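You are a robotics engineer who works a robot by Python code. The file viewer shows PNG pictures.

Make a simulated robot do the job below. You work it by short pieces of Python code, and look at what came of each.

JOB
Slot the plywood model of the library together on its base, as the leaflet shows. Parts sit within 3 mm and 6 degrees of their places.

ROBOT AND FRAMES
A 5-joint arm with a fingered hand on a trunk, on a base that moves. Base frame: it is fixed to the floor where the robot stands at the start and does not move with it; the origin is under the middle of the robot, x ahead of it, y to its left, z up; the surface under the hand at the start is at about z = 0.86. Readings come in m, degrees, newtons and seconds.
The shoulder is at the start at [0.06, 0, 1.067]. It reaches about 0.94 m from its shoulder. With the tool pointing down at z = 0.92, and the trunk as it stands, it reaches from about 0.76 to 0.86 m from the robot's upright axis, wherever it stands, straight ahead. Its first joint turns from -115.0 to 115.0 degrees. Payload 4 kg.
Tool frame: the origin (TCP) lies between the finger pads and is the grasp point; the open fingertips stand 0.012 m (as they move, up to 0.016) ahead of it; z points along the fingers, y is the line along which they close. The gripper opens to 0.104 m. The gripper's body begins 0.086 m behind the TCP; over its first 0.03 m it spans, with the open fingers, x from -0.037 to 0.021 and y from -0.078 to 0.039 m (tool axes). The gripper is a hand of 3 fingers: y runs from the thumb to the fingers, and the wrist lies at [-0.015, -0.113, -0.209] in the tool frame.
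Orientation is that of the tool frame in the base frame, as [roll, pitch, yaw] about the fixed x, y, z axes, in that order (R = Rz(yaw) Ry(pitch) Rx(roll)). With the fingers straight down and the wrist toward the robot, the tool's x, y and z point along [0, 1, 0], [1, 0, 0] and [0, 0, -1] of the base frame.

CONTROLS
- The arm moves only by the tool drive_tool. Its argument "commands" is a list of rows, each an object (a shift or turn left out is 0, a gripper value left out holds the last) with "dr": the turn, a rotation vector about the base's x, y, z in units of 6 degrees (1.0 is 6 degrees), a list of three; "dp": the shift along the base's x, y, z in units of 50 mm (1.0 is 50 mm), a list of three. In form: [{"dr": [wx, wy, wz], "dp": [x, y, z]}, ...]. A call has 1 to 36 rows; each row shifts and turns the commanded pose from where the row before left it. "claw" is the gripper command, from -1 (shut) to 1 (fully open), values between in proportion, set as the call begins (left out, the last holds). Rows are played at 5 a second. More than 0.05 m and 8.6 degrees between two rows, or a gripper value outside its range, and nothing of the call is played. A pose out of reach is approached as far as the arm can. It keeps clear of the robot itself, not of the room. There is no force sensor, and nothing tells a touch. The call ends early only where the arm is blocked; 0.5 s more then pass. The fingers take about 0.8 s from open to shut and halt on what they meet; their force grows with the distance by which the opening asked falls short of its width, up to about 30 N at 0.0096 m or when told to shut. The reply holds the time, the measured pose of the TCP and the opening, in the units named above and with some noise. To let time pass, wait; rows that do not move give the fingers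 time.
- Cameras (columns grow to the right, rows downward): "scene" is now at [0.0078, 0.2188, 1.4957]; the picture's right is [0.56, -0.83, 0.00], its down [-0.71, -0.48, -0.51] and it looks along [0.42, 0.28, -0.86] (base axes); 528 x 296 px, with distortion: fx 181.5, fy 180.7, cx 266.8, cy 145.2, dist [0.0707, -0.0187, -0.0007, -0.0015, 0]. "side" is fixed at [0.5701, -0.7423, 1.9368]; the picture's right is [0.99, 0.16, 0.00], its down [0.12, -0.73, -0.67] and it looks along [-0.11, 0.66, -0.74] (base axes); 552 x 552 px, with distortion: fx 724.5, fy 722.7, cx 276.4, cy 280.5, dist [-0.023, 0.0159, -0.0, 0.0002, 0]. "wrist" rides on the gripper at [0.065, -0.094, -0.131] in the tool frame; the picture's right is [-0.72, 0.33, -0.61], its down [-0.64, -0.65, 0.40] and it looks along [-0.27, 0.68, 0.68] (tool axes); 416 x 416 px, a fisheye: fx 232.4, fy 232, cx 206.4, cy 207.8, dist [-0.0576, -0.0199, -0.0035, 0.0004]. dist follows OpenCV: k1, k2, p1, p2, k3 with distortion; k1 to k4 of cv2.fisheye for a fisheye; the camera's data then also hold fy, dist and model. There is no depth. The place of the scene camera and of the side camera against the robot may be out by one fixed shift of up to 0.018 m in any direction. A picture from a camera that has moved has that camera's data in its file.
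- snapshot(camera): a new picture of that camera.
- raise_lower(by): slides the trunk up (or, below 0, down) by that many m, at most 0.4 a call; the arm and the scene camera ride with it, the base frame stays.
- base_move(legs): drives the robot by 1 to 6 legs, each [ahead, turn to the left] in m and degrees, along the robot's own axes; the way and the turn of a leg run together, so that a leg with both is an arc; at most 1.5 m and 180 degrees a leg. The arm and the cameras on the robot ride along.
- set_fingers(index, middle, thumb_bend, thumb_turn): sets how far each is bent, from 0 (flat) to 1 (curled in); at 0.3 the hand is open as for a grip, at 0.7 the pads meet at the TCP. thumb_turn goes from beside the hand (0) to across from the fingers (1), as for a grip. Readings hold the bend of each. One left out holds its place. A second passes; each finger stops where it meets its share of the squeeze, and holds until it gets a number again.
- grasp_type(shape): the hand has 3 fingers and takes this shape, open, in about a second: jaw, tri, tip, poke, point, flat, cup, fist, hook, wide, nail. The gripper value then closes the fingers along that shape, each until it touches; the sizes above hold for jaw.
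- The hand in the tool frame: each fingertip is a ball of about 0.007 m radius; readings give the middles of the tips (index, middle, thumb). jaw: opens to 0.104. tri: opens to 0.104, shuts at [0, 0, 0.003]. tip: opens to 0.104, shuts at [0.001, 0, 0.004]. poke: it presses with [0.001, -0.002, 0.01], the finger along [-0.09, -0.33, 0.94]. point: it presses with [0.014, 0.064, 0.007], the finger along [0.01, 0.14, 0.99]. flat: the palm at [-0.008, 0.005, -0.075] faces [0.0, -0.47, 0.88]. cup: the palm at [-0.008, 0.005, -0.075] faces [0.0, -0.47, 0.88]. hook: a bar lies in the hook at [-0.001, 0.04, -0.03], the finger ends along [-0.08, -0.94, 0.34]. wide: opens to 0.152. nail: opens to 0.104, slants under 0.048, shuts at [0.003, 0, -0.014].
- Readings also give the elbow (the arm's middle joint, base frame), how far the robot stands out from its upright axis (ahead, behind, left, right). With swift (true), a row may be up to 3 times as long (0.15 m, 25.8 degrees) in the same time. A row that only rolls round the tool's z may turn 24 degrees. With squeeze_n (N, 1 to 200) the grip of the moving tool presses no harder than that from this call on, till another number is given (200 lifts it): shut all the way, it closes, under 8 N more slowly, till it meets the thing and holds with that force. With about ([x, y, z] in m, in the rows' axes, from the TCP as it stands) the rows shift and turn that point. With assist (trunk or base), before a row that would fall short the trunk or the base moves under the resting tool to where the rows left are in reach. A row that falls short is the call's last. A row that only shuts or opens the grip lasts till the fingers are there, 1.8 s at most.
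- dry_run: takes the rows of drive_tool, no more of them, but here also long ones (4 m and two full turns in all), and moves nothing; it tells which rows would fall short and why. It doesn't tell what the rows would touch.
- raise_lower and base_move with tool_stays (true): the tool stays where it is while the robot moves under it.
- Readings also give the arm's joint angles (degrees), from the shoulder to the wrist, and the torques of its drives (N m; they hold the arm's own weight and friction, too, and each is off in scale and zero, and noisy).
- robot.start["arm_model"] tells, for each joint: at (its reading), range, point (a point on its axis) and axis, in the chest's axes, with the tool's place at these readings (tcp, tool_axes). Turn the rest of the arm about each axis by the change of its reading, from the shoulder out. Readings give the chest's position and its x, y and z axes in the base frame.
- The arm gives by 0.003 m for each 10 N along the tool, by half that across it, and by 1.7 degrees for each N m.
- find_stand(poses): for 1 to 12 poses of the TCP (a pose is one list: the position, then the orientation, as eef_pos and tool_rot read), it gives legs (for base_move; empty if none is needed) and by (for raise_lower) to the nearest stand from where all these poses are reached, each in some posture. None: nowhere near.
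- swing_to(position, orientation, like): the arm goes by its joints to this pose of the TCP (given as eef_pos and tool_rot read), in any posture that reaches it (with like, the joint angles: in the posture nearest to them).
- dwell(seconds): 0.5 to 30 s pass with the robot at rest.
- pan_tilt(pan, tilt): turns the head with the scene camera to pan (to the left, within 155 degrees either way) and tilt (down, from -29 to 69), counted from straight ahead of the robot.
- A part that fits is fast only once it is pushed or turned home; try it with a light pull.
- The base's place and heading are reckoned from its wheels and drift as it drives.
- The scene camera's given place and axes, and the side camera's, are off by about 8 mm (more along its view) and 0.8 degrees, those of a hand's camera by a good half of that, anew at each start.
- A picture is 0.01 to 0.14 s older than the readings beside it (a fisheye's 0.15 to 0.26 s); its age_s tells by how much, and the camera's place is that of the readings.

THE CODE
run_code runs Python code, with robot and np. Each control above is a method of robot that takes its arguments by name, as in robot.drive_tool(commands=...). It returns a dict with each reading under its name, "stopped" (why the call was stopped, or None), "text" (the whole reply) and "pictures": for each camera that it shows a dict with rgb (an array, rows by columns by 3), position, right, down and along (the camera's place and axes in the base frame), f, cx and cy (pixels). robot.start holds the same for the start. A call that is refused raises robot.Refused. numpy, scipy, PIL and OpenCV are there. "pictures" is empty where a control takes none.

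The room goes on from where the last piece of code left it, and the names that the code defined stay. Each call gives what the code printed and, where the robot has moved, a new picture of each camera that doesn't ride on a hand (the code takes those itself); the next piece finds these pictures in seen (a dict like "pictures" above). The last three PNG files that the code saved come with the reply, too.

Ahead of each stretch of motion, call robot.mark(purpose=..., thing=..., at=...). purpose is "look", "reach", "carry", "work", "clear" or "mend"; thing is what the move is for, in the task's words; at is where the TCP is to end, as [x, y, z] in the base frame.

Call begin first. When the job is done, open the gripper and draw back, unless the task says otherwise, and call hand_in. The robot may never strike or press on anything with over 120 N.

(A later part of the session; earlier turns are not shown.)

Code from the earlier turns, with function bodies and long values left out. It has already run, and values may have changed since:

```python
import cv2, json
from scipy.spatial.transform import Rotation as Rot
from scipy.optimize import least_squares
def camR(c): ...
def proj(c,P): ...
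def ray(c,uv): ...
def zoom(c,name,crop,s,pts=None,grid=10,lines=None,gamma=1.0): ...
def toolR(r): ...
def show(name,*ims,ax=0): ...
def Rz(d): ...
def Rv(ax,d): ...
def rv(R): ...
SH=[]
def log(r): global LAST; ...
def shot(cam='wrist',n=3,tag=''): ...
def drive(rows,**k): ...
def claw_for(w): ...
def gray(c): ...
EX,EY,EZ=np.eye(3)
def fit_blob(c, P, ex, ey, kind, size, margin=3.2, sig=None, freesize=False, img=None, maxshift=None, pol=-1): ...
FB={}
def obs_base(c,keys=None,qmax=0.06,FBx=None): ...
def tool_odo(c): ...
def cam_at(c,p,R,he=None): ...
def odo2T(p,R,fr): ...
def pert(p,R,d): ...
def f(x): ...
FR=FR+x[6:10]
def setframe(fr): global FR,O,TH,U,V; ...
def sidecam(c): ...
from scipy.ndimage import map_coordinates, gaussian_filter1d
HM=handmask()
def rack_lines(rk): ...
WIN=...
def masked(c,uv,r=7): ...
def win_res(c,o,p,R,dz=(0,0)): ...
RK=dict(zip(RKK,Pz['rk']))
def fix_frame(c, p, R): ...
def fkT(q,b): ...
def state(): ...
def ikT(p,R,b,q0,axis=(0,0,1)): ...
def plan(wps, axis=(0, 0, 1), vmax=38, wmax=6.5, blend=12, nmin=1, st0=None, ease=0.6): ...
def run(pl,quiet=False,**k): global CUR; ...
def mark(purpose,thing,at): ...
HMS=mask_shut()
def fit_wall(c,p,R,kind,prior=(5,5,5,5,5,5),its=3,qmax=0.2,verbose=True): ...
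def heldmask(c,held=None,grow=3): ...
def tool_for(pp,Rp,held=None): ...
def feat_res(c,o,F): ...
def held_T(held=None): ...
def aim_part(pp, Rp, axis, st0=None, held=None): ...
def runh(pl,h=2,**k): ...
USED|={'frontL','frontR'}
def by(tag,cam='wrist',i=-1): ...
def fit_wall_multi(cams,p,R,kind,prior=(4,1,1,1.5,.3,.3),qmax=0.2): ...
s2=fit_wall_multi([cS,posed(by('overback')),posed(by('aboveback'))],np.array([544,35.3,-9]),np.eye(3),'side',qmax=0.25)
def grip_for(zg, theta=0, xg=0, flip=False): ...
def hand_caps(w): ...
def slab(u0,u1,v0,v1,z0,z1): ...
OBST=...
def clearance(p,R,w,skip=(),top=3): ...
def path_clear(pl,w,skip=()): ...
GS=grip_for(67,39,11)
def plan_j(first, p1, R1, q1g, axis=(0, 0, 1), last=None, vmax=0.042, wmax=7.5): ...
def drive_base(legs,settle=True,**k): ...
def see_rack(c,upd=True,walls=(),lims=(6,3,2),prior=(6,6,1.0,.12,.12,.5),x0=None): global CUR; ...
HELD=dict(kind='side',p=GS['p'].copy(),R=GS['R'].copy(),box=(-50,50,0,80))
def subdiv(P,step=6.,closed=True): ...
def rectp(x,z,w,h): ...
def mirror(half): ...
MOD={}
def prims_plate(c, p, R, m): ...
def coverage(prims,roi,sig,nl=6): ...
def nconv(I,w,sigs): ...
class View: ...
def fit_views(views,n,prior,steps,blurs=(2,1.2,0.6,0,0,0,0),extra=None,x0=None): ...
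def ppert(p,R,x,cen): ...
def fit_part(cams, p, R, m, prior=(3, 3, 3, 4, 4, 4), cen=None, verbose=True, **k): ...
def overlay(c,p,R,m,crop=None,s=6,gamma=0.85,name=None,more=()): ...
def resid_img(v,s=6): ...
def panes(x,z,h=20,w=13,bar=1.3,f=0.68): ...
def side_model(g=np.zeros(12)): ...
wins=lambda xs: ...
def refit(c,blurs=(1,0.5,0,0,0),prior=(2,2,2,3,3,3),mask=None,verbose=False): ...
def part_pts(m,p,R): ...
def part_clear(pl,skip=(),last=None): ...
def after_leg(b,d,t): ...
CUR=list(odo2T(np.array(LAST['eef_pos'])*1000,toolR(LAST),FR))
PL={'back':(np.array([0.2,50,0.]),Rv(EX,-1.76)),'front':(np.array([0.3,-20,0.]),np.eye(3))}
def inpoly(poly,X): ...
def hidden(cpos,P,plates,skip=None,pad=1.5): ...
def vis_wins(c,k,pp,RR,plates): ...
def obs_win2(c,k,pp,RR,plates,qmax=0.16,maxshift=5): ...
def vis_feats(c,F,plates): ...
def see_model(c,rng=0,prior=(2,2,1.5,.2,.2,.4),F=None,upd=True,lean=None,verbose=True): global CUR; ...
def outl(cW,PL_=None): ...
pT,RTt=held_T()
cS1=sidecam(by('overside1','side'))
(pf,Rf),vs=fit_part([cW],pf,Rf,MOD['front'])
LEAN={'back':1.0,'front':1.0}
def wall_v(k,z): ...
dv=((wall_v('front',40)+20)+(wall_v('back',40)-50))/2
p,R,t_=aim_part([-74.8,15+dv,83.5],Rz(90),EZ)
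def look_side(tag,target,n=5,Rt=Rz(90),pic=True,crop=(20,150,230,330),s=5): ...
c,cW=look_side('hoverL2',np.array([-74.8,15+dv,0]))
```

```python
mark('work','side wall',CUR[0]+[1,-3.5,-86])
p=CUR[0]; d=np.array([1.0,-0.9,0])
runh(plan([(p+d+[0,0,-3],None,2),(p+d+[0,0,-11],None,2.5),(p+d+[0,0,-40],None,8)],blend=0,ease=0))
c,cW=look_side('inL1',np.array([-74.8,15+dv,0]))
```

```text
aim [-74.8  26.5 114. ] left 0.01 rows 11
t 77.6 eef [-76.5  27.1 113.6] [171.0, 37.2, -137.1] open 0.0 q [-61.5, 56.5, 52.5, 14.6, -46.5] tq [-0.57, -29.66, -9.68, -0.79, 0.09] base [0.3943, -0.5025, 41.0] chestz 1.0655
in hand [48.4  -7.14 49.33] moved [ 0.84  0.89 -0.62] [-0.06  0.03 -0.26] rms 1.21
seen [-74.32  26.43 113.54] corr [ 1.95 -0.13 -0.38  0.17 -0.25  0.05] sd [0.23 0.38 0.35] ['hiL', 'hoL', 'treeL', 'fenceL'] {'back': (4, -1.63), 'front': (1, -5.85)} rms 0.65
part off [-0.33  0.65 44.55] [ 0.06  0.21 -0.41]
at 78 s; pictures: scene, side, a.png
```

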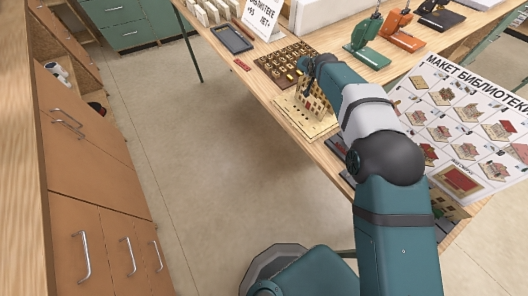

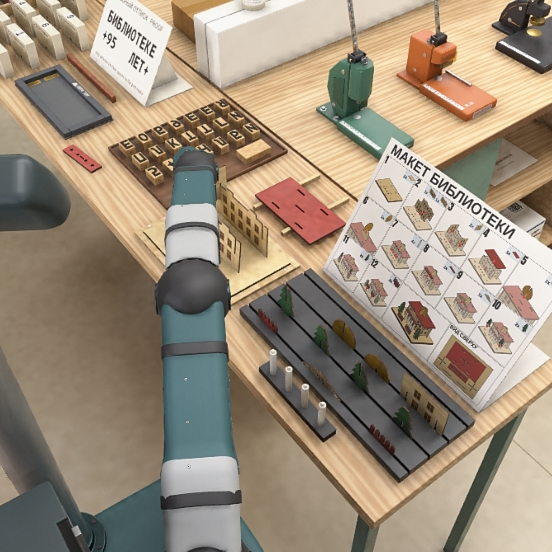

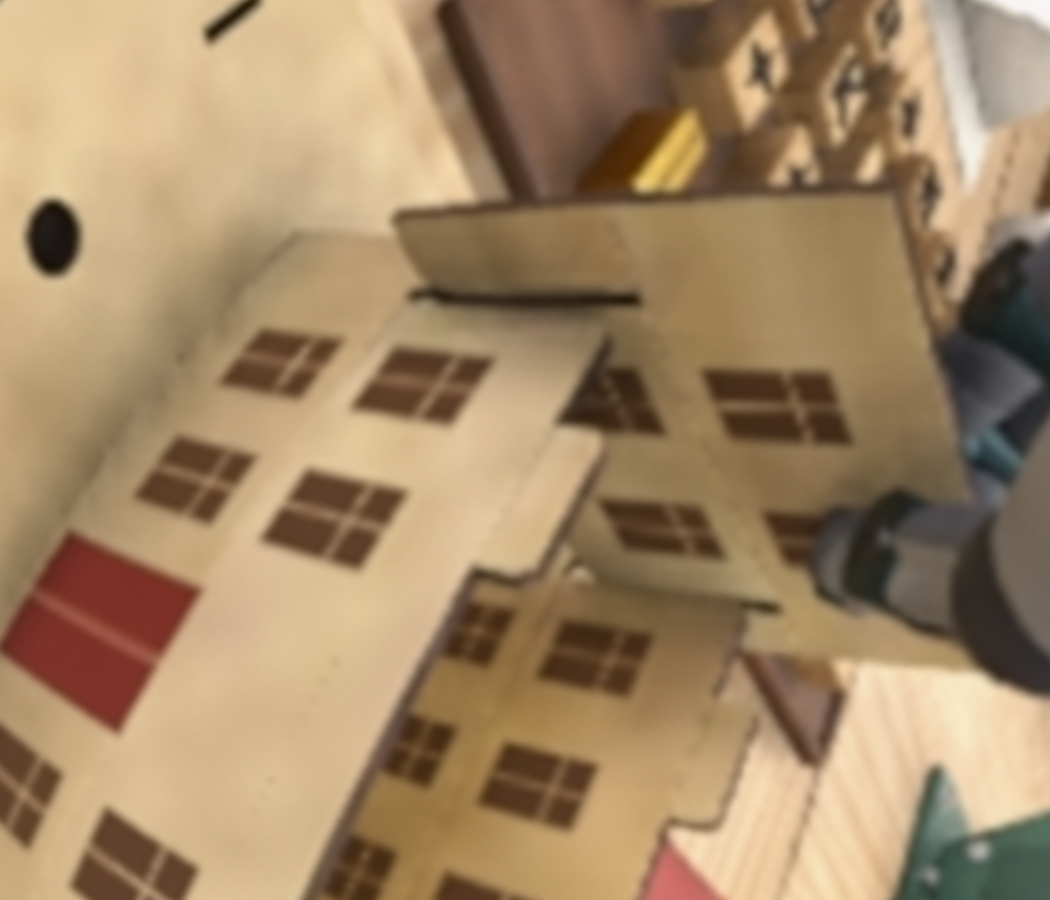

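```python
HELD.update(by('hoverL2')['held'])
_Y,_X=np.mgrid[:416,:416]; _c=dict(SH[0]); _c.update(right=EX,down=EY,along=EZ); RAYS=ray(_c,np.c_[_X.ravel(),_Y.ravel()]).reshape(416,416,3); RAYS=np.nan_to_num(RAYS)
def plate_depth(c,p,R,m,grow=0):
    M=np.zeros((416,416),np.uint8)
    for l,uv in m.get('primf',prims_plate)(c,p,R,m):
        if l<4:
            uv=uv[(uv>-900).all(1)]
            if len(uv)>2: cv2.fillPoly(M,[np.round(uv).astype(np.int32)],1)
    if grow: M=cv2.dilate(M,cv2.getStructuringElement(cv2.MORPH_ELLIPSE,(2*grow+1,2*grow+1)))
    n=R[:,1] if 'primf' not in m else (lambda d:d/np.linalg.norm(d))((p-c['position'])*[1,1,0])
    d=((p-c['position'])@n)/(RAYS@(camR(c)@n)+1e-9); return np.where(M>0,abs(d),1e9)
def masks_for(c,pose,hand=None):
    hand=HMS if hand is None else hand
    cW=cam_at(c,*pose); pT,RT_=pose[0]+pose[1]@HELD['p'],pose[1]@HELD['R']; m=MOD[HELD['kind']]
    dp=np.full((416,416),1e9)
    for k,(pp,RR) in PL.items(): dp=np.minimum(dp,plate_depth(cW,pp,RR,MOD[k.rstrip('LR12')]))
    dh=plate_depth(cW,pT,RT_,m,grow=3); occ=((dp<dh+1)&(dh<1e8)).astype(np.uint8); vis=((plate_depth(cW,pT,RT_,m)<dp)).astype(np.uint8)
    K=lambda r:cv2.getStructuringElement(cv2.MORPH_ELLIPSE,(2*r+1,2*r+1))
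    return hand|(cv2.dilate(occ,K(3))>0), hand|(cv2.dilate(vis,K(1))>0)
def look(tag,target,Rt=np.eye(3),n=5,pic=True,crop=(20,150,230,330),s=5,c=None,rng=0,prior=(2,2,1.5,.2,.2,.4),fit=True,hprior=(2,2,2,3,3,3),hand=None,F=None):
    c=c or shot('wrist',n,tag); pose=odo2T(*tool_odo(c),FR); m1,m2=masks_for(c,pose,hand)
    c['mask']=m2; cW=see_model(c,rng=rng,prior=prior,F=F); m1,m2=masks_for(c,c['pose'],hand)
    if fit: refit(c,mask=m1,prior=hprior)
    pT,RTt=held_T(); print('part off',np.round(pT-target,2),np.round(rv(RTt@Rt.T),2))
    if pic: zoom(c,'a.png',crop,s,grid=0,lines=outl(cW,{HELD['kind']:(pT,RTt)}) if pic==2 else None)
    return c,cW
c,cW=look('',np.array([-74.8,15+dv,0]),Rz(90),c=c,pic=False)
p=CUR[0]
runh(plan([(p+[0.2,-0.2,-10],None,2.5),(p+[0.3,-2.7,-25],None,4)],blend=0,ease=0),1)
LEAN={'back':3,'front':4}
PL['front']=(PL['front'][0],Rv(EX,-1)); PL['back']=(PL['back'][0],Rv(EX,-0.5))
c,cW=look('inL2',np.array([-74.8,15,0]),Rz(90))
```

```text
seen [-74.3   26.43 113.54] corr [ 0.02 -0.   -0.26  0.16 -0.23  0.01] sd [0.22 0.38 0.34] ['hiL', 'hoL', 'treeL', 'fenceL'] {'back': (4, -1.6), 'front': (1, -5.86)} rms 0.62
in hand [48.52 -7.42 49.01] moved [ 0.56  0.58 -0.47] [-0.05  0.05 -0.1 ] rms 0.90
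part off [-1.00e-02  3.70e-01  4.47e+01] [ 0.04  0.23 -0.24]
aim [-74.   23.7  88.5] left 0.15 rows 9
t 79.7 eef [-74.4  22.5  89.9] [171.0, 37.2, -137.0] open 0.0 q [-61.7, 57.5, 54.7, 11.4, -46.4] tq [0.7, -29.56, -7.92, -0.39, 0.08] base [0.3943, -0.5025, 41.0] chestz 1.0655
seen [-74.5   23.72  89.34] corr [-0.97  1.09 -0.12  0.23 -0.28 -0.07] sd [0.23 0.31 0.4 ] ['hiL', 'hoL', 'treeL', 'fenceL'] {'back': (2, -1.06), 'front': (0, -1.0)} rms 0.60
in hand [48.2  -7.25 50.07] moved [ 0.89  0.29 -0.62] [-0.52 -0.15 -0.14] rms 0.83
part off [-0.4   1.16 19.88] [ 0.22 -0.36 -0.34]
at 80 s; pictures: scene, side, a.png
```

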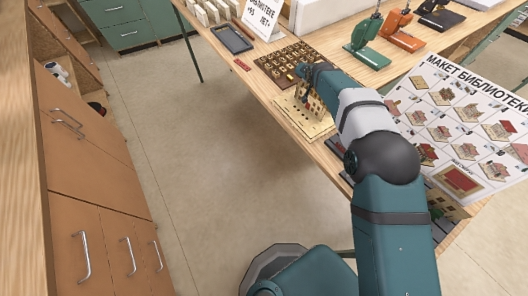

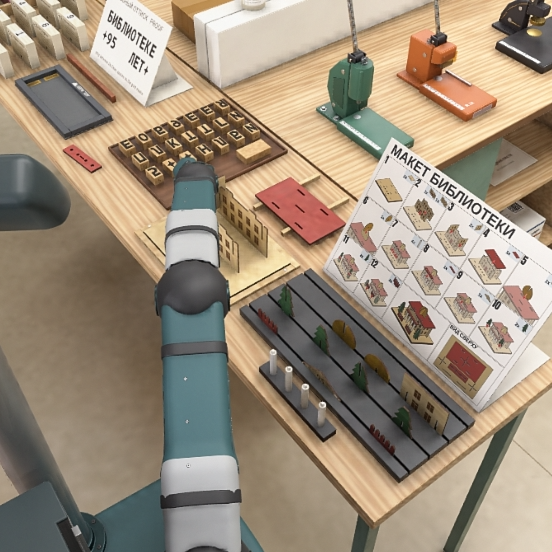

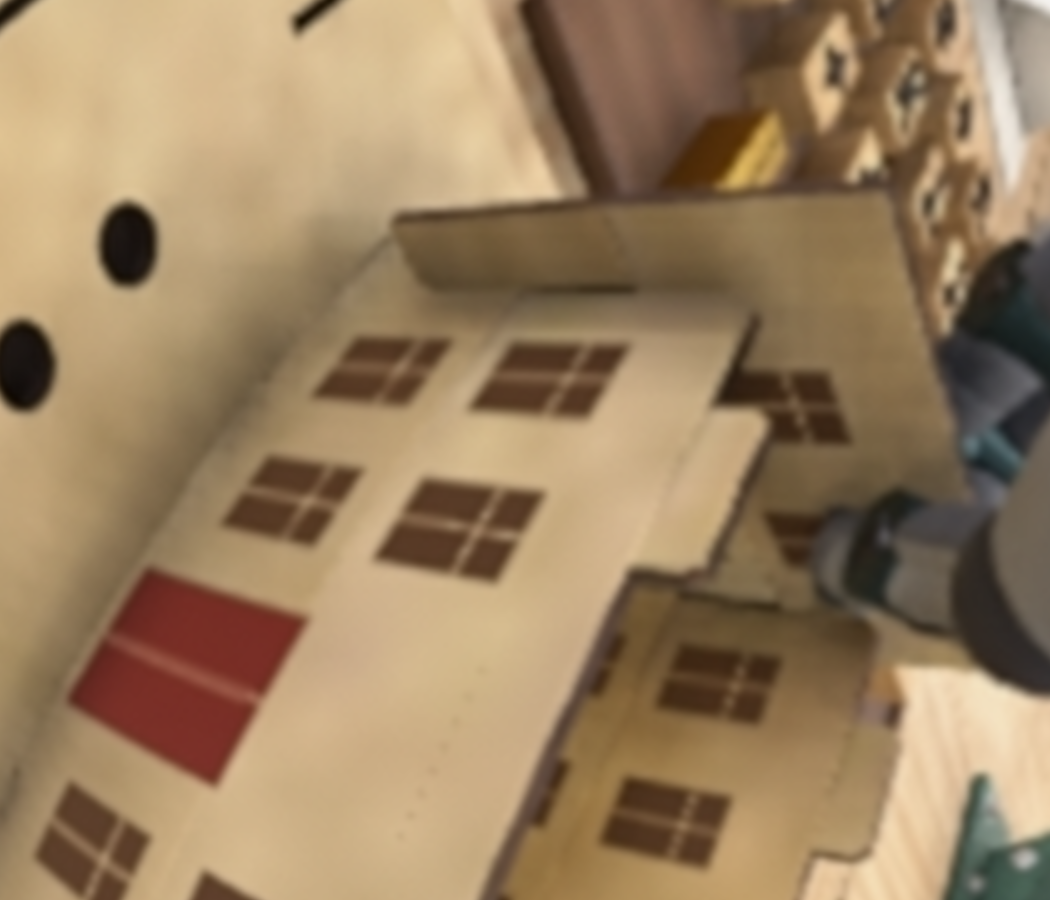

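```python
HELD.update(by('hoverL2')['held'])
p=CUR[0]; pT,_=held_T(); print(pT)
runh(plan([(p+[0.1,-0.4,-pT[2]+3],None,5),(p+[0.1,-0.4,-pT[2]-3],None,2)],blend=0,ease=0),1)
c,cW=look('inL3',np.array([-74.8,15,0]),Rz(90),fit=False,pic=2)
```

```text
[-74.33630564  14.70747241  20.96332344]
aim [-74.4  23.3  65.4] left 0.02 rows 8
t 81.4 eef [-73.8  24.3  67.5] [170.8, 37.2, -137.1] open 0.0 q [-61.7, 59.0, 55.5, 8.8, -46.4] tq [2.13, -24.83, -5.26, 0.35, 0.13] base [0.3943, -0.5025, 41.0] chestz 1.0656
seen [-74.2   23.21  67.81] corr [-0.19 -0.77 -0.05  0.05 -0.26 -0.03] sd [0.35 0.24 0.41] ['hoL', 'treeL', 'fenceL'] {'back': (0, -1.06), 'front': (0, -1.0)} rms 0.53
part off [ 0.47 -0.94 -0.55] [ 0.01  0.45 -0.12]
at 81 s; pictures: scene, side, a.png
```

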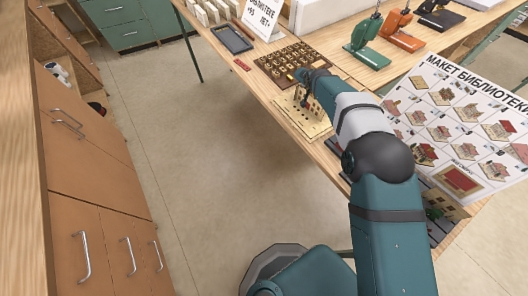

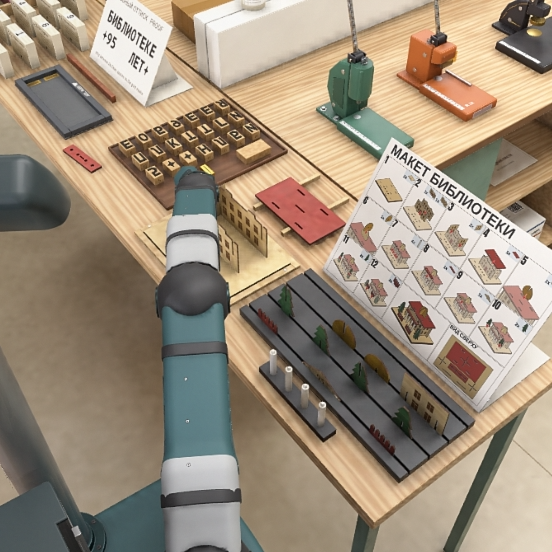

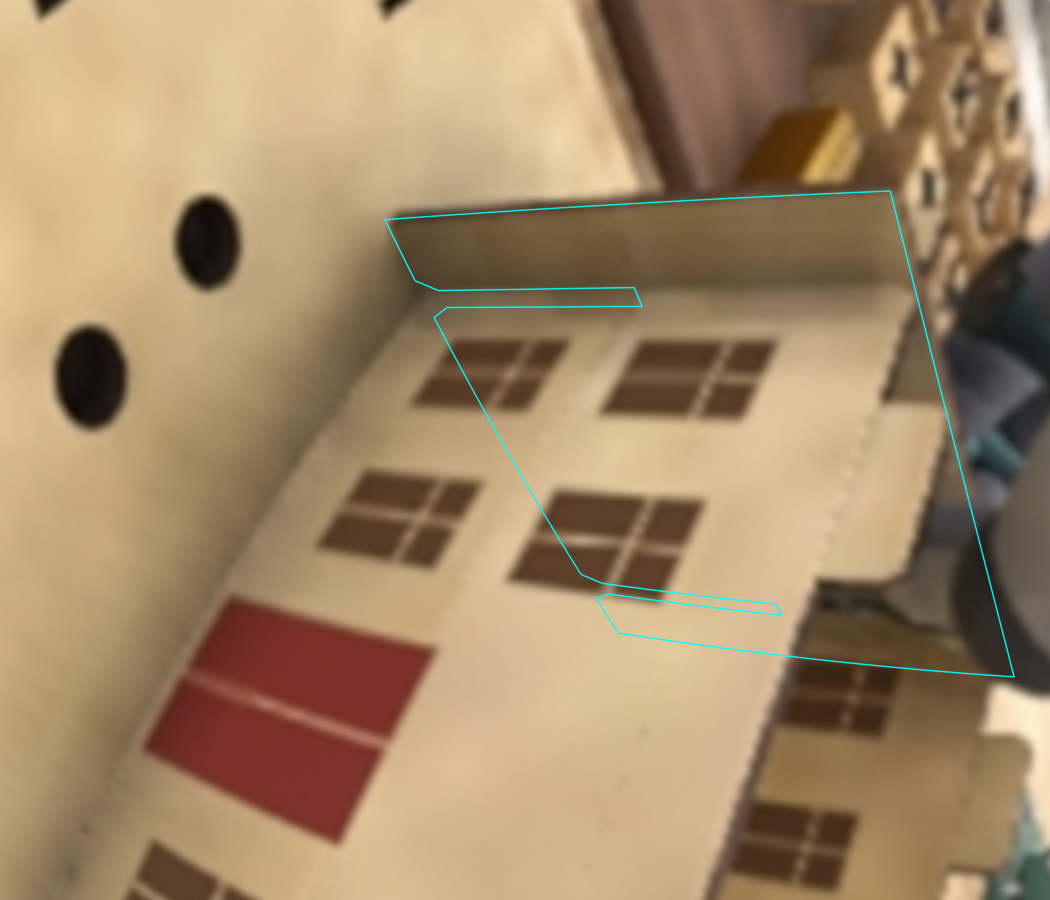

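```python
PL['sideL']=(np.array([-74.8,15,0.]),Rz(90)); PL['front']=(np.array([0.3,-20,0.]),Rv(EX,-0.3)); PL['back']=(np.array([0.2,50,0.]),Rv(EX,-0.3)); LEAN={'back':.3,'front':.3,'sideL':.5}
OBST['sideL']=slab(-77,-73,-35,65,0,80)
def release(unload,w,thing,at):
    global CUR
    mark('clear',thing,at); keep=[CUR[0].copy(),CUR[1].copy()]
    if unload: run(plan([(CUR[0]+[0,0,unload],None,3)],ease=0),quiet=True); CUR=keep
    drive([dict(dp=[0,0,0])],claw=claw_for(w/1000))
def legs_to(bt,b=None):
    # from a turned stand back onto the rail and along it: an arc, then a straight leg
    b=state()[1] if b is None else b; t=bt[2]-b[2]
    f=lambda d:after_leg(b,d,t)[1]-bt[1]; d=-f(0)/(f(1)-f(0)); b1=after_leg(b,d,t); return [[d/1000,t],[(bt[0]-b1[0])/1000,0]]
def rail_stand(p,R,v=-520,h=0):
    a=R@np.array([0,0.6018,0.7987]); w=np.asarray(p)+R@[-15.1,-113.5,-209.3]; sv=v+60*np.sin(np.radians(h))
    return np.array([w[0]+(sv-w[1])*a[0]/a[1]-60*np.cos(np.radians(h)),v,h,197.])
p=CUR[0].copy(); release(2.3,18,'side wall',p+[0,0,70])
q,b=state(); sh=np.array([b[0]+60*np.cos(np.radians(b[2])),b[1]+60*np.sin(np.radians(b[2])),0])
def retracted(r,z,az=None):
    # the present tool pose drawn in along the arm to radius r at height z, turned about the shoulder by az
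    q,b=state(); sh=np.array([b[0]+60*np.cos(np.radians(b[2])),b[1]+60*np.sin(np.radians(b[2])),0]); p,R=CUR
    a=R@np.array([0,0.6018,0.7987]); a[2]=0; a/=np.linalg.norm(a); rr=(p-sh)@a; p1=p+a*(r-rr); p1[2]=z
    if az: p1=sh+Rz(az)@(p1-sh); R=Rz(az)@R
    return p1,R
p1,R1=retracted(540,135,az=-(-54.7-q[0]))
pl=plan([(p+[0,0,30],None,20),(p+[0,0,62],None),(p1,R1)],blend=20,vmax=42); print(pl['q'],path_clear(pl,18,('sideL',)))
run(pl)
pS,RS=tool_for(*s2,GS); bt=rail_stand(pS,RS); legs=legs_to(bt); print(bt,legs)
cs=shot('side',4,'afterL'); zoom(cs,'a.png',(170,160,290,290),7)
```

```text
[-54.70380595   9.32290873 127.06643012 -12.78569843 -46.61514945] [(6.3, 'back', 6), (10.4, 'back', 6)]
aim [204.9 -80.3 135. ] left 0.01 rows 13
t 86.2 eef [206.1 -82.3 133.9] [171.1, 37.2, -143.7] open 0.0185 q [-54.9, 9.3, 127.3, -13.0, -46.6] tq [0.68, -13.4, -7.71, -0.73, 0.02] base [0.3943, -0.5025, 41.0] chestz 1.0655
[  84.19133449 -520.            0.          197.        ] [[np.float64(-0.035005784292071934), np.float64(-85.14805945652485)], [np.float64(-0.4951192755553839), 0]]
at 86 s; pictures: scene, side, a.png
```

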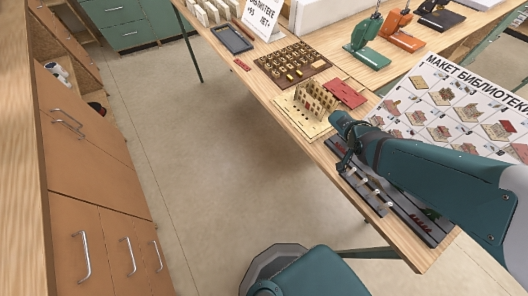

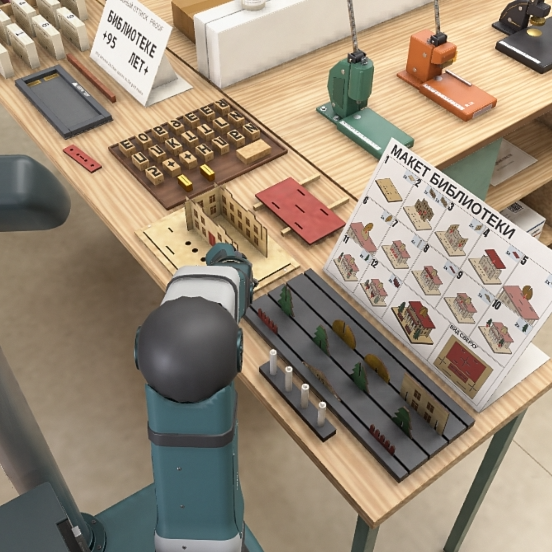

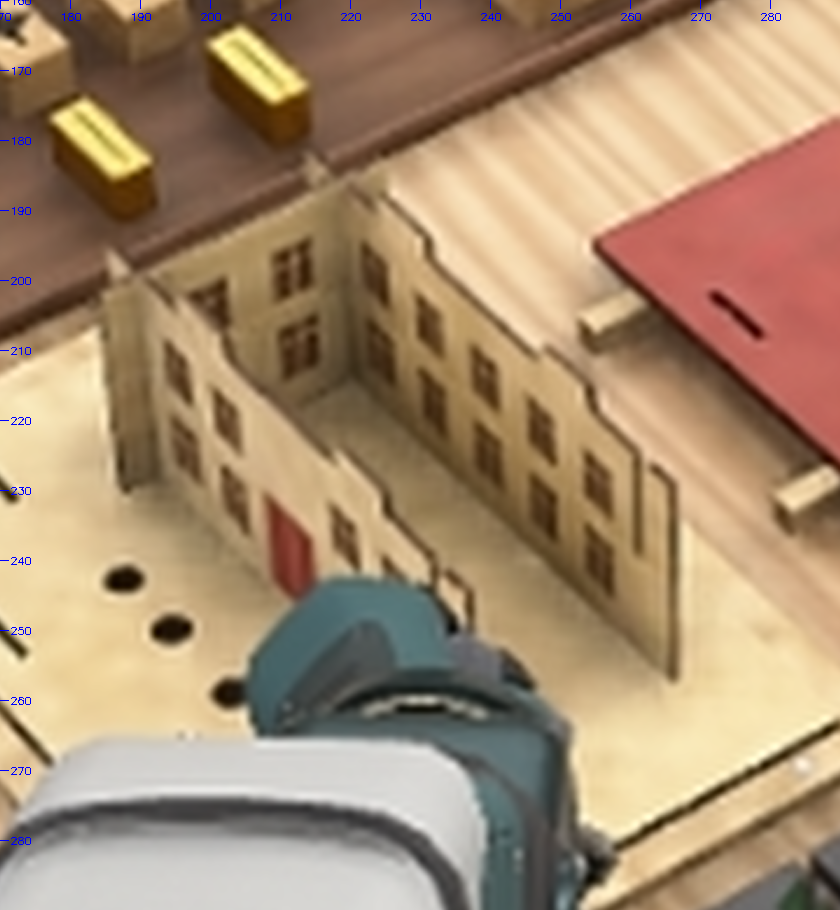

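```python
mark('reach','side wall',pS)
def drive_base(legs,settle=False):
    # drives, and predicts the place from the legs asked (they prove better than the wheel readings)
    global CUR
    q,b=state(); b1=b.copy()
    for d,t in legs: b1=after_leg(b1,d*1000,t)
    r=log(robot.base_move(legs=[[round(float(a),4),round(float(t),2)] for a,t in legs]))
    if settle: r=log(robot.dwell(seconds=0.5))
    p1,R1=fkT(q,b1); po,Ro=np.array(r['eef_pos'])*1000,toolR(r); pw,Rw_=odo2T(po,Ro,FR)
    p=(p1+pw)/2; R=Rot.from_matrix([R1,Rw_]).mean().as_matrix()
    print('by legs',np.round(p1,1),'by wheels',np.round(pw,1),'heading diff %.2f'%rv(Rw_@R1.T)[2])
    yaw=rv(Ro@R.T@Rz(-FR[3]))[2]+FR[3]; o=po-Rz(yaw)@p; setframe([o[0],o[1],FR[2],yaw]); CUR=[p,R]
    if r['stopped'] or 'bump' in r['text']: print(r['text'])
    return r
drive_base(legs)
pl=plan([(pS+[0,0,60],RS)]); print(pl['left'],path_clear(pl,18,('side2',))); runh(pl)
c=shot('wrist',5,'overside2'); c['mask']=HM
cW=cam_at(c,*odo2T(*tool_odo(c),FR))
zoom(c,'a.png',(0,60,330,416),3,grid=20,gamma=0.8,lines=[proj(cW,np.linspace(*v[:2],30)) for v in rack_lines(RK).values()]+outl(cW,{'side':s2}))
```

```text
by legs [467.2 -88.2 135. ] by wheels [468.  -87.8 134.5] heading diff -0.18
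-0.09523898051524086 [(47.3, 'treeB2', 0), (48.4, 'treeB2', 0)]
aim [553.1  34.3 121.3] left -0.10 rows 8
t 94.8 eef [551.6  34.5 121.7] [172.6, 38.7, 133.3] open 0.0185 q [-54.9, 31.3, 96.0, -3.3, -48.8] tq [-0.28, -22.94, -7.84, -0.8, 0.13] base [0.0056, -0.1525, -44.3] chestz 1.0673
at 95 s; pictures: scene, side, a.png
```

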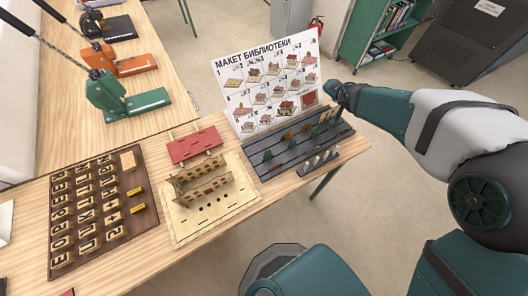

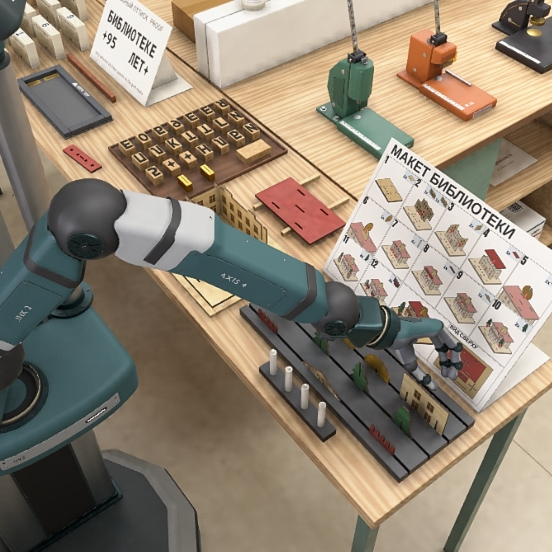

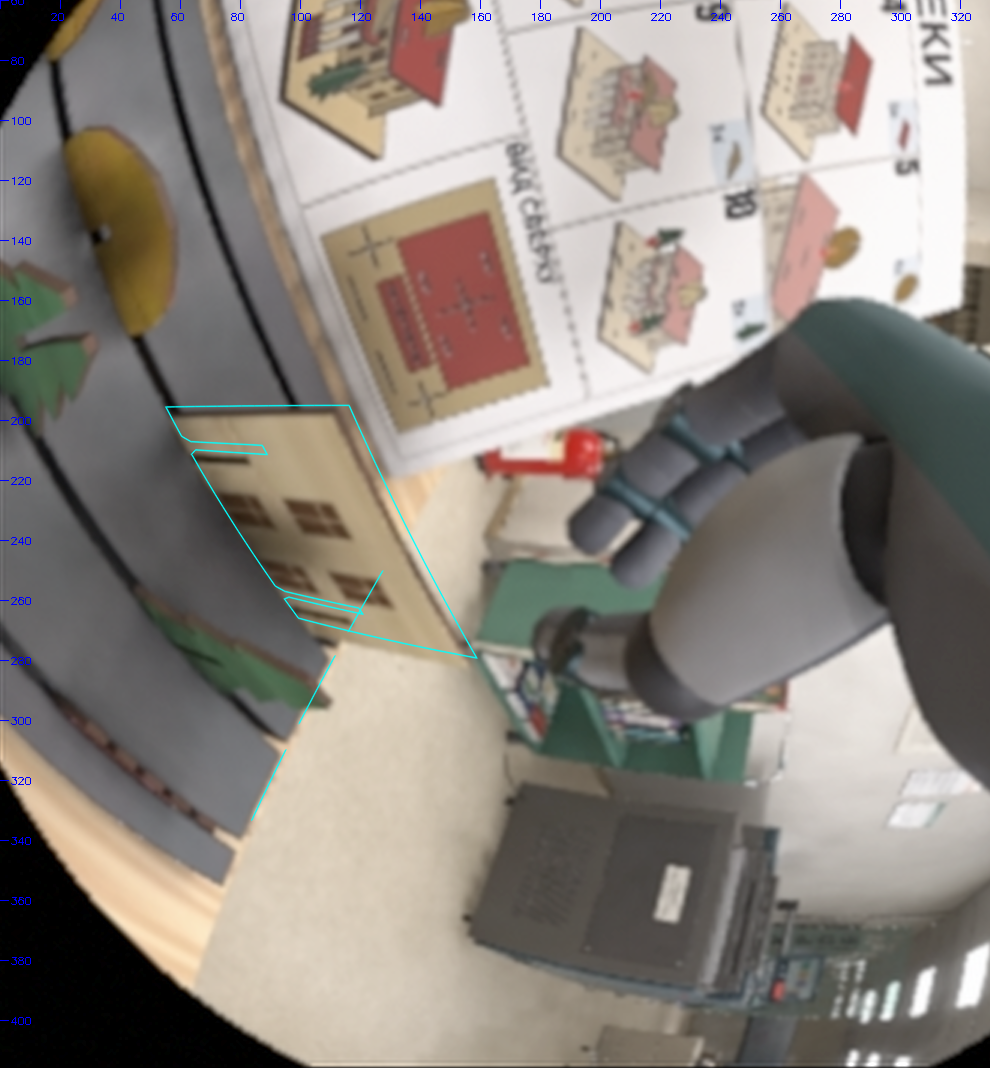

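```python
cW=see_rack(c,walls=[(*s2,'side')],lims=(8,4,2),prior=(10,10,1.2,.15,.15,.6))
cW['mask']=HM
(p2,R2),vs=fit_part([cW],*s2,MOD['side'],prior=(2,1,1,1.5,.3,.3)); print(p2,rv(R2))
pS,RS=tool_for(p2,R2,GS)
pl=plan([(pS+[0,0,28],RS),(pS,RS,18)],blend=8); print(pl['left'],path_clear(pl,18,('side2',)))
overlay(cW,p2,R2,MOD['side'],name='a.png')
```

```text
seen [554.6  41.9 121.7] turn [  6.24 -38.67  -0.32] corr [ 2.61  6.69 -0.72  0.06  0.12 -0.5 ] sd [0.4 0.3 0.3] [('g0', 7), ('g1', 24), ('g2', 17), ('g3', 52), ('B', 56), ('R0', 8), ('R1', 5)] [{1: [-0.1, -0.2], 3: [0.1, -0.1]}]
fit [ 0.45  0.14 -0.38 -0.66 -0.22 -0.12] sd [0.08 0.07 0.09 0.08 0.07 0.05] last 0.02 rms [1.0]
[545.26647538  34.54119922  -8.16518743] [ 0.23164209  0.1496218  -0.01218024]
-0.025057195386416653 [(6.6, 'treeB2', 1), (10.9, 'treeB2', 1)]
at 95 s; pictures: a.png
```

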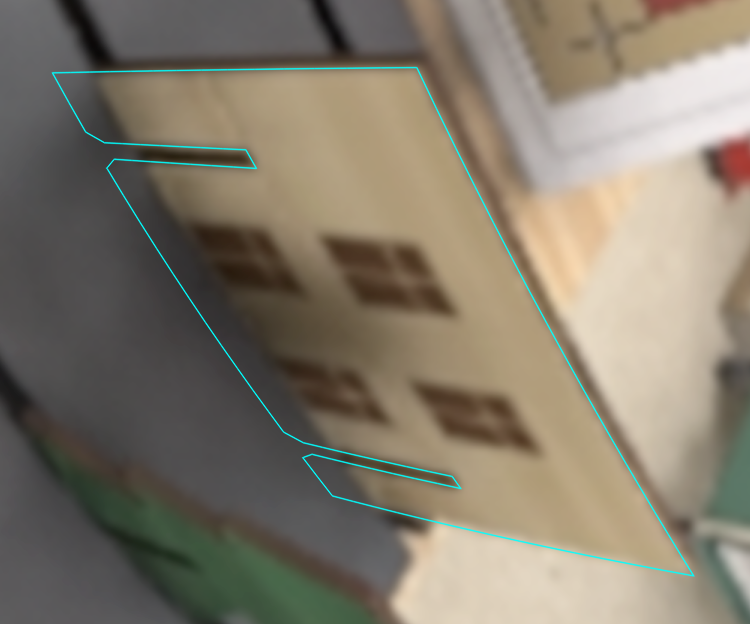

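```python
def close(**k):
    r=drive([dict(dp=[0,0,0])],claw=-1,**k); print('grip',r['opening'],r['fingertips'])
run(pl); close()
HELD=dict(kind='side',p=np.array([48.6,-7.6,48.3]),R=by('hoverL2')['held']['R'].copy(),box=(-50,50,0,80)); OBST.pop('side2')
mark('carry','side wall',[75,23,70])
p=CUR[0]; p1,R1=retracted(540,185)
runh(plan([(p+[0,0,22],None,14),(p+[0,0,100],None),(p1,R1)],blend=25),1)
c=shot('wrist',5,'liftside2'); c2,v=refit(c,blurs=(2,1.2,.6,0,0,0)); overlay(c2,HELD['p'],HELD['R'],MOD['side'],name='a.png')
def legs_for_turned(p,R,h1=85,arc=38):
    q,b=state(); a=R@np.array([0,0.6018,0.7987]); n=np.array([-a[1],a[0],0]); w=np.asarray(p)+R@[-15.1,-113.5,-209.3]
    def f(d):
        b1=after_leg(after_leg(b,d,0),arc,h1-b[2]); return (w-np.array([b1[0]+60*np.cos(np.radians(h1)),b1[1]+60*np.sin(np.radians(h1)),0]))@n,b1
    d=-f(0)[0]/(f(1)[0]-f(0)[0]); b1=f(d)[1]
    return [[d/1000,0],[arc/1000,h1-b[2]]],b1,ikT(p,R,b1,[-60,55,50,10,-46])
print(state()[1])
for H in (HELD,by('hoverL2')['held']):
    p,R=tool_for([75,15,0],Rz(90),H); print(legs_for_turned(p,R),clearance(p,R,0))
```

```text
aim [553.4  34.8  61. ] left -0.03 rows 4
t 95.9 eef [553.   33.5  61.1] [173.7, 38.7, 134.0] open 0.0185 q [-54.7, 36.4, 98.7, -10.5, -49.4] tq [-0.1, -23.31, -7.42, -0.83, 0.08] base [0.0056, -0.1526, -44.3] chestz 1.0673
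grip 0.0 [[0.0054, 0.004, 0.0037], [-0.0086, 0.0052, 0.0045], [0.0012, -0.0066, 0.0029]]
aim [470.1 -81.7 185. ] left -0.00 rows 11
t 100.1 eef [470.3 -83.1 185.4] [173.7, 38.7, 134.0] open 0.0 q [-54.6, 4.0, 123.5, -3.0, -49.4] tq [-0.06, -12.53, -8.72, -0.72, 0.06] base [0.0056, -0.1526, -44.3] chestz 1.0673
in hand [47.8  -4.8  48.23] moved [0.45 2.75 0.87] [ 3.24  0.82 -1.18] rms 0.89
[ 8.24771951e+01 -5.10586972e+02 -2.21628030e-01  1.96807242e+02]
([[np.float64(0.6090099851004495), 0], [0.038, np.float64(85.2216280296489)]], array([ 717.03219947, -489.62157487,   85.        ,  196.80724191]), (array([-61.35402978,  52.69603102,  66.16199661,   7.38529981,
       -49.91892632]), np.float64(-0.0010567946272735979), np.float64(2.7575605659364374e-13))) [(0.9, 'ftab1', 5), (6.0, 'front', 5), (6.6, 'back', 6)]
([[np.float64(0.6297475114861324), 0], [0.038, np.float64(85.2216280296489)]], array([ 737.76957072, -489.7017903 ,   85.        ,  196.80724191]), (array([-61.91045646,  55.36182708,  62.03178783,   6.59569064,
       -46.90431528]), np.float64(-0.0012467436535321657), np.float64(8.651038410319217e-14))) [(4.9, 'back', 6), (4.9, 'ftab1', 5), (10.0, 'front', 5)]
at 100 s; pictures: scene, side, a.png
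```

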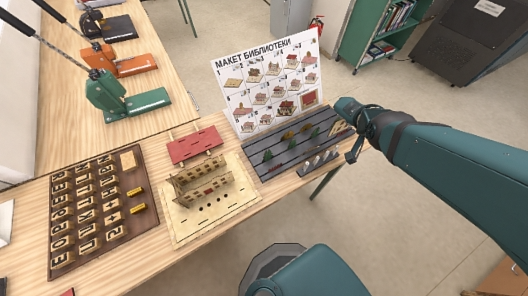

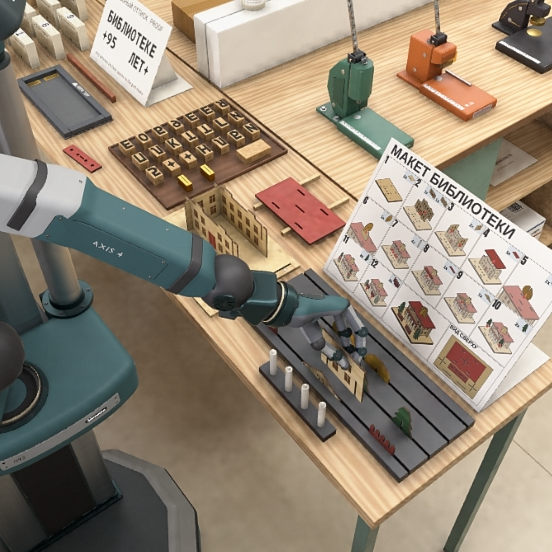

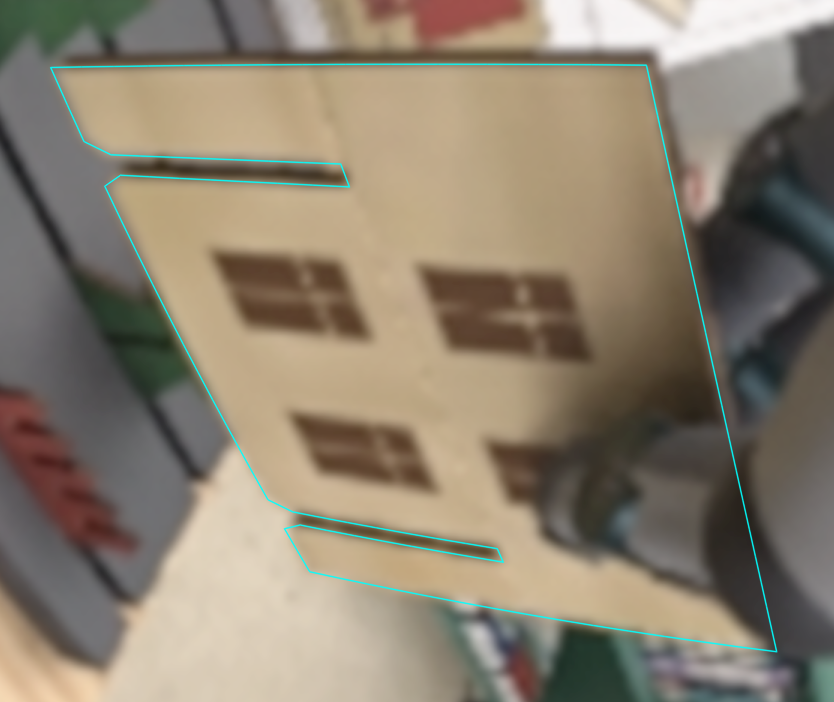

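```python
drive_base([[0.616,0],[0.038,85.2]])
p,R,t_=aim_part([75.2,15,98],Rz(90),EZ); print(t_)
pl=plan([(p+[40,-15,6],R),(p,R,25)],blend=20,vmax=42); print(pl['q'],path_clear(pl,0),part_clear(pl))
runh(pl)
c=shot('wrist',5,'hoverR'); refit(c,blurs=(1.5,1,.5,0,0))
c,cW=look('',np.array([75.2,15,0]),Rz(90),c=c,rng=14,prior=(12,12,1.5,.2,.2,1),fit=False)
zoom(c,'a.png',(0,100,260,360),4.4,grid=20,lines=outl(cW,{**PL,'sideR':held_T()}))
```

```text
by legs [329.1 -67.5 185. ] by wheels [334.5 -62.8 184.7] heading diff -1.14
0.13036003093580645
[-62.06121236  47.65269207  59.00601781  19.58465108 -49.91884912] [(69.7, 'btab1', 3), (74.6, 'btab1', 3)] [(18.0, 'back'), (19.4, 'back')]
aim [ 73.8  22.7 165.6] left 0.00 rows 12
t 109.9 eef [ 73.5  21.2 164.5] [175.8, 38.2, -132.8] open 0.0 q [-62.2, 47.5, 59.4, 19.3, -49.9] tq [-0.15, -28.97, -9.02, -0.82, 0.07] base [0.4767, -0.5815, 39.9] chestz 1.0671
in hand [47.25 -3.21 48.97] moved [ 0.77  1.66 -0.15] [ 1.42 -0.83 -1.5 ] rms 0.89
seen [ 70.22   8.34 165.99] corr [ -3.67 -12.72   1.45   0.26  -0.18   0.53] sd [0.3  0.65 0.49] ['hiL', 'hoL', 'treeL', 'fenceL', 'hiR', 'hoR', 'treeR', 'fenceR'] {'back': (1, -0.31), 'front': (6, 0.37), 'sideL': (0, 0.0)} rms 0.83
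part off [ -4.94 -13.17  98.18] [ 1.16  1.2  -0.9 ]
at 110 s; pictures: scene, side, a.png
```

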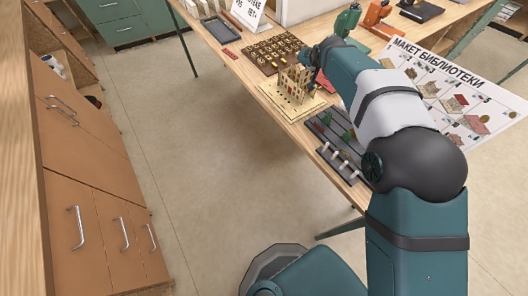

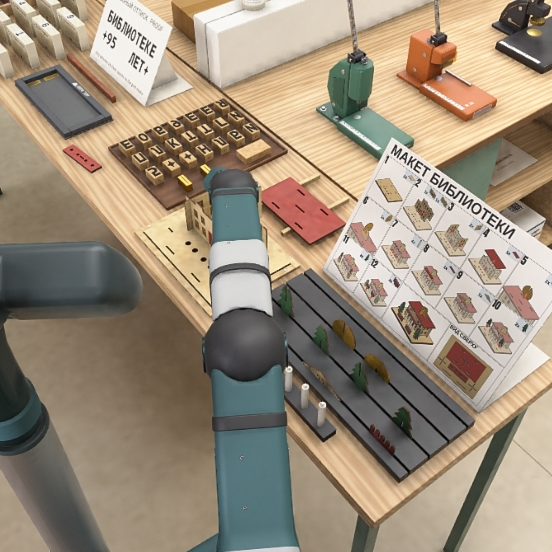

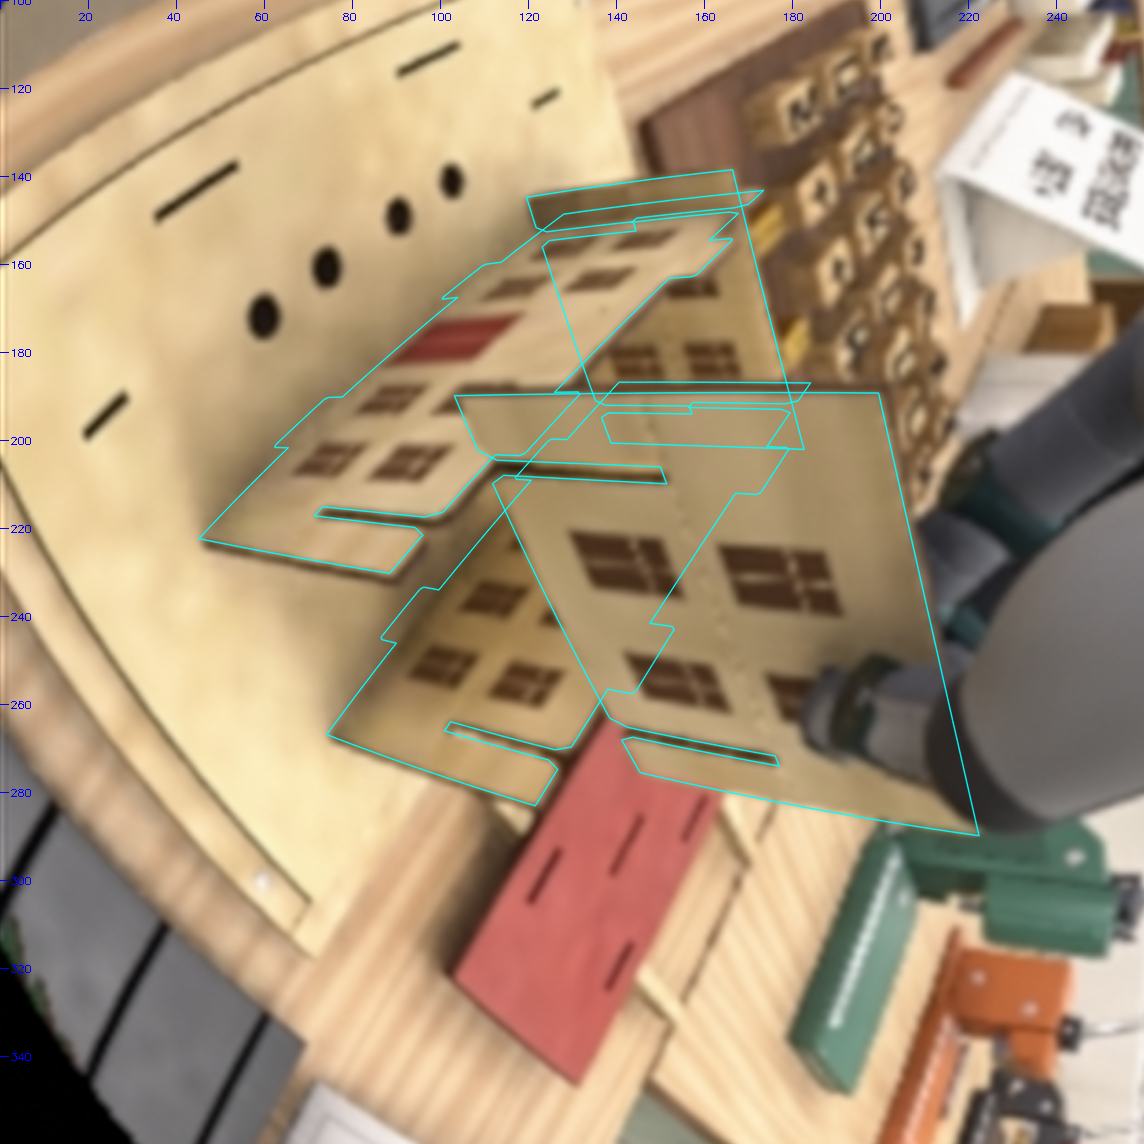

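```python
LEAN={'back':.7,'front':.7,'sideL':.5}
p,R,t_=aim_part([75.2,15,84.5],Rz(90),EZ); print(t_)
pl=plan([(p+[0,0,7],R,10),(p,R,6)],blend=3); print(part_clear(pl)); runh(pl)
c,cW=look('hoverR2',np.array([75.2,15,0]),Rz(90),pic=2)
```

```text
-2.1747636634014014
[(4.5, 'back'), (7.8, 'back')]
aim [ 73.9  22.9 152.2] left -0.00 rows 6
t 111.2 eef [ 73.   21.7 150.9] [177.3, 36.8, -133.3] open 0.0 q [-61.2, 50.4, 55.5, 22.2, -49.4] tq [-0.42, -29.87, -9.17, -0.77, 0.08] base [0.4767, -0.5815, 39.9] chestz 1.0671
seen [ 73.28  21.77 152.21] corr [ 0.35 -0.7   0.96  0.5  -0.1   0.08] sd [0.26 0.5  0.43] ['hiL', 'hoL', 'treeL', 'fenceL', 'hiR', 'hoR', 'treeR', 'fenceR'] {'back': (1, -0.36), 'front': (7, 0.62), 'sideL': (1, -0.05)} rms 0.80
in hand [47.06 -3.33 48.85] moved [ 0.09 -0.12  0.21] [ 0.08 -0.23  0.07] rms 0.89
part off [-0.56 -0.99 84.76] [ 0.29  0.1  -2.11]
at 111 s; pictures: scene, side, a.png
```

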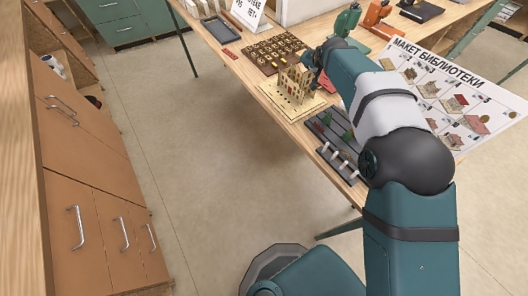

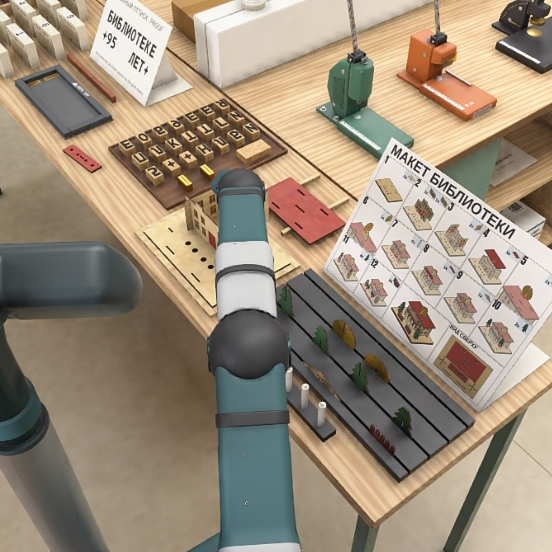

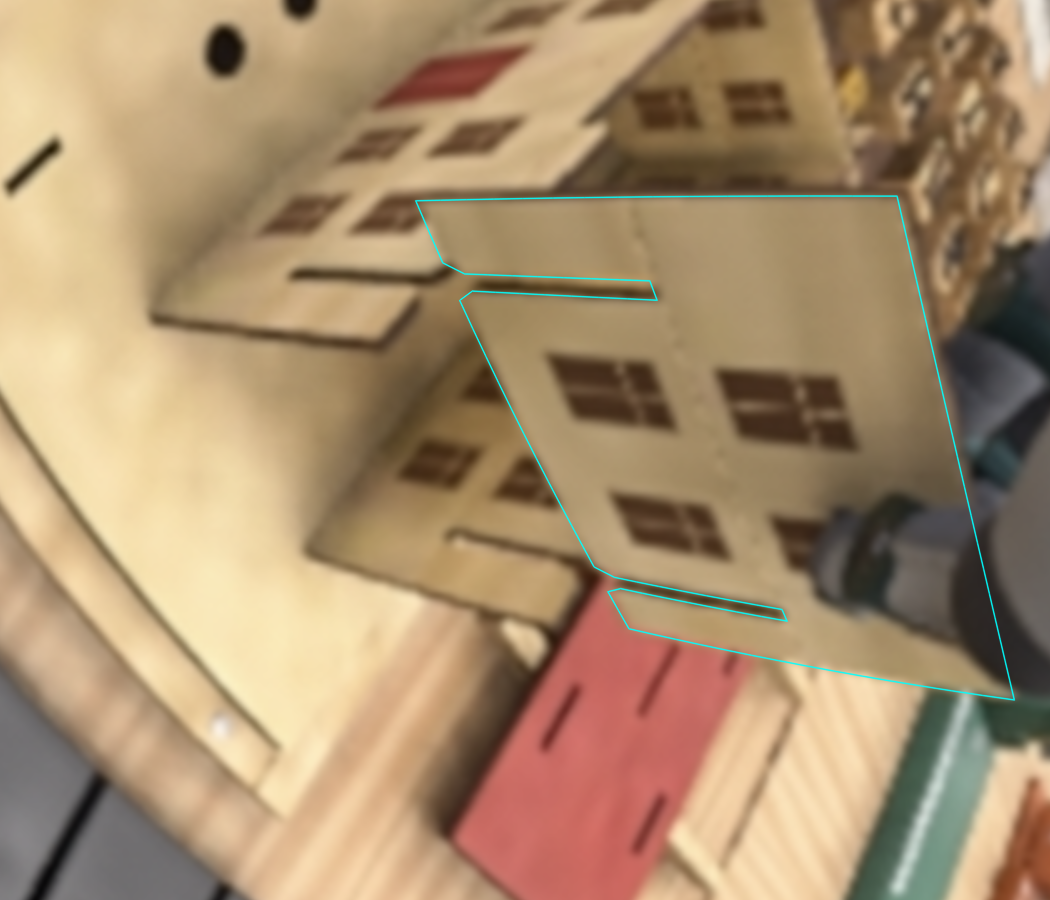

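```python
mark('work','side wall',CUR[0]+[0.5,1,-85])
p=CUR[0]; d=np.array([0.5,0.8,0])
runh(plan([(p+d+[0,0,-3],None,2),(p+d+[0,0,-12],None,2)],blend=0,ease=0),1)
c,cW=look('inR1',np.array([75.2,15,0]),Rz(90),pic=2)
```

```text
aim [ 73.8  22.6 140.2] left -0.07 rows 8
t 112.9 eef [ 75.5  23.5 139.9] [177.3, 36.9, -133.3] open 0.0 q [-61.1, 50.9, 56.5, 20.7, -49.4] tq [0.0, -29.57, -9.38, -0.7, 0.06] base [0.4767, -0.5815, 39.9] chestz 1.0671
seen [ 74.1   23.33 140.55] corr [-0.48 -0.46  0.8   0.39 -0.09  0.03] sd [0.27 0.49 0.45] ['hiL', 'hoL', 'treeL', 'fenceL', 'hiR', 'hoR', 'treeR', 'fenceR'] {'back': (0, -0.36), 'front': (7, -0.21), 'sideL': (1, -0.03)} rms 0.78
in hand [47.   -3.21 48.68] moved [-0.07  0.1   0.18] [ 0.33 -0.13  0.07] rms 0.91
part off [ 0.15  0.45 73.28] [ 0.38  0.43 -2.09]
at 113 s; pictures: scene, side, a.png
```

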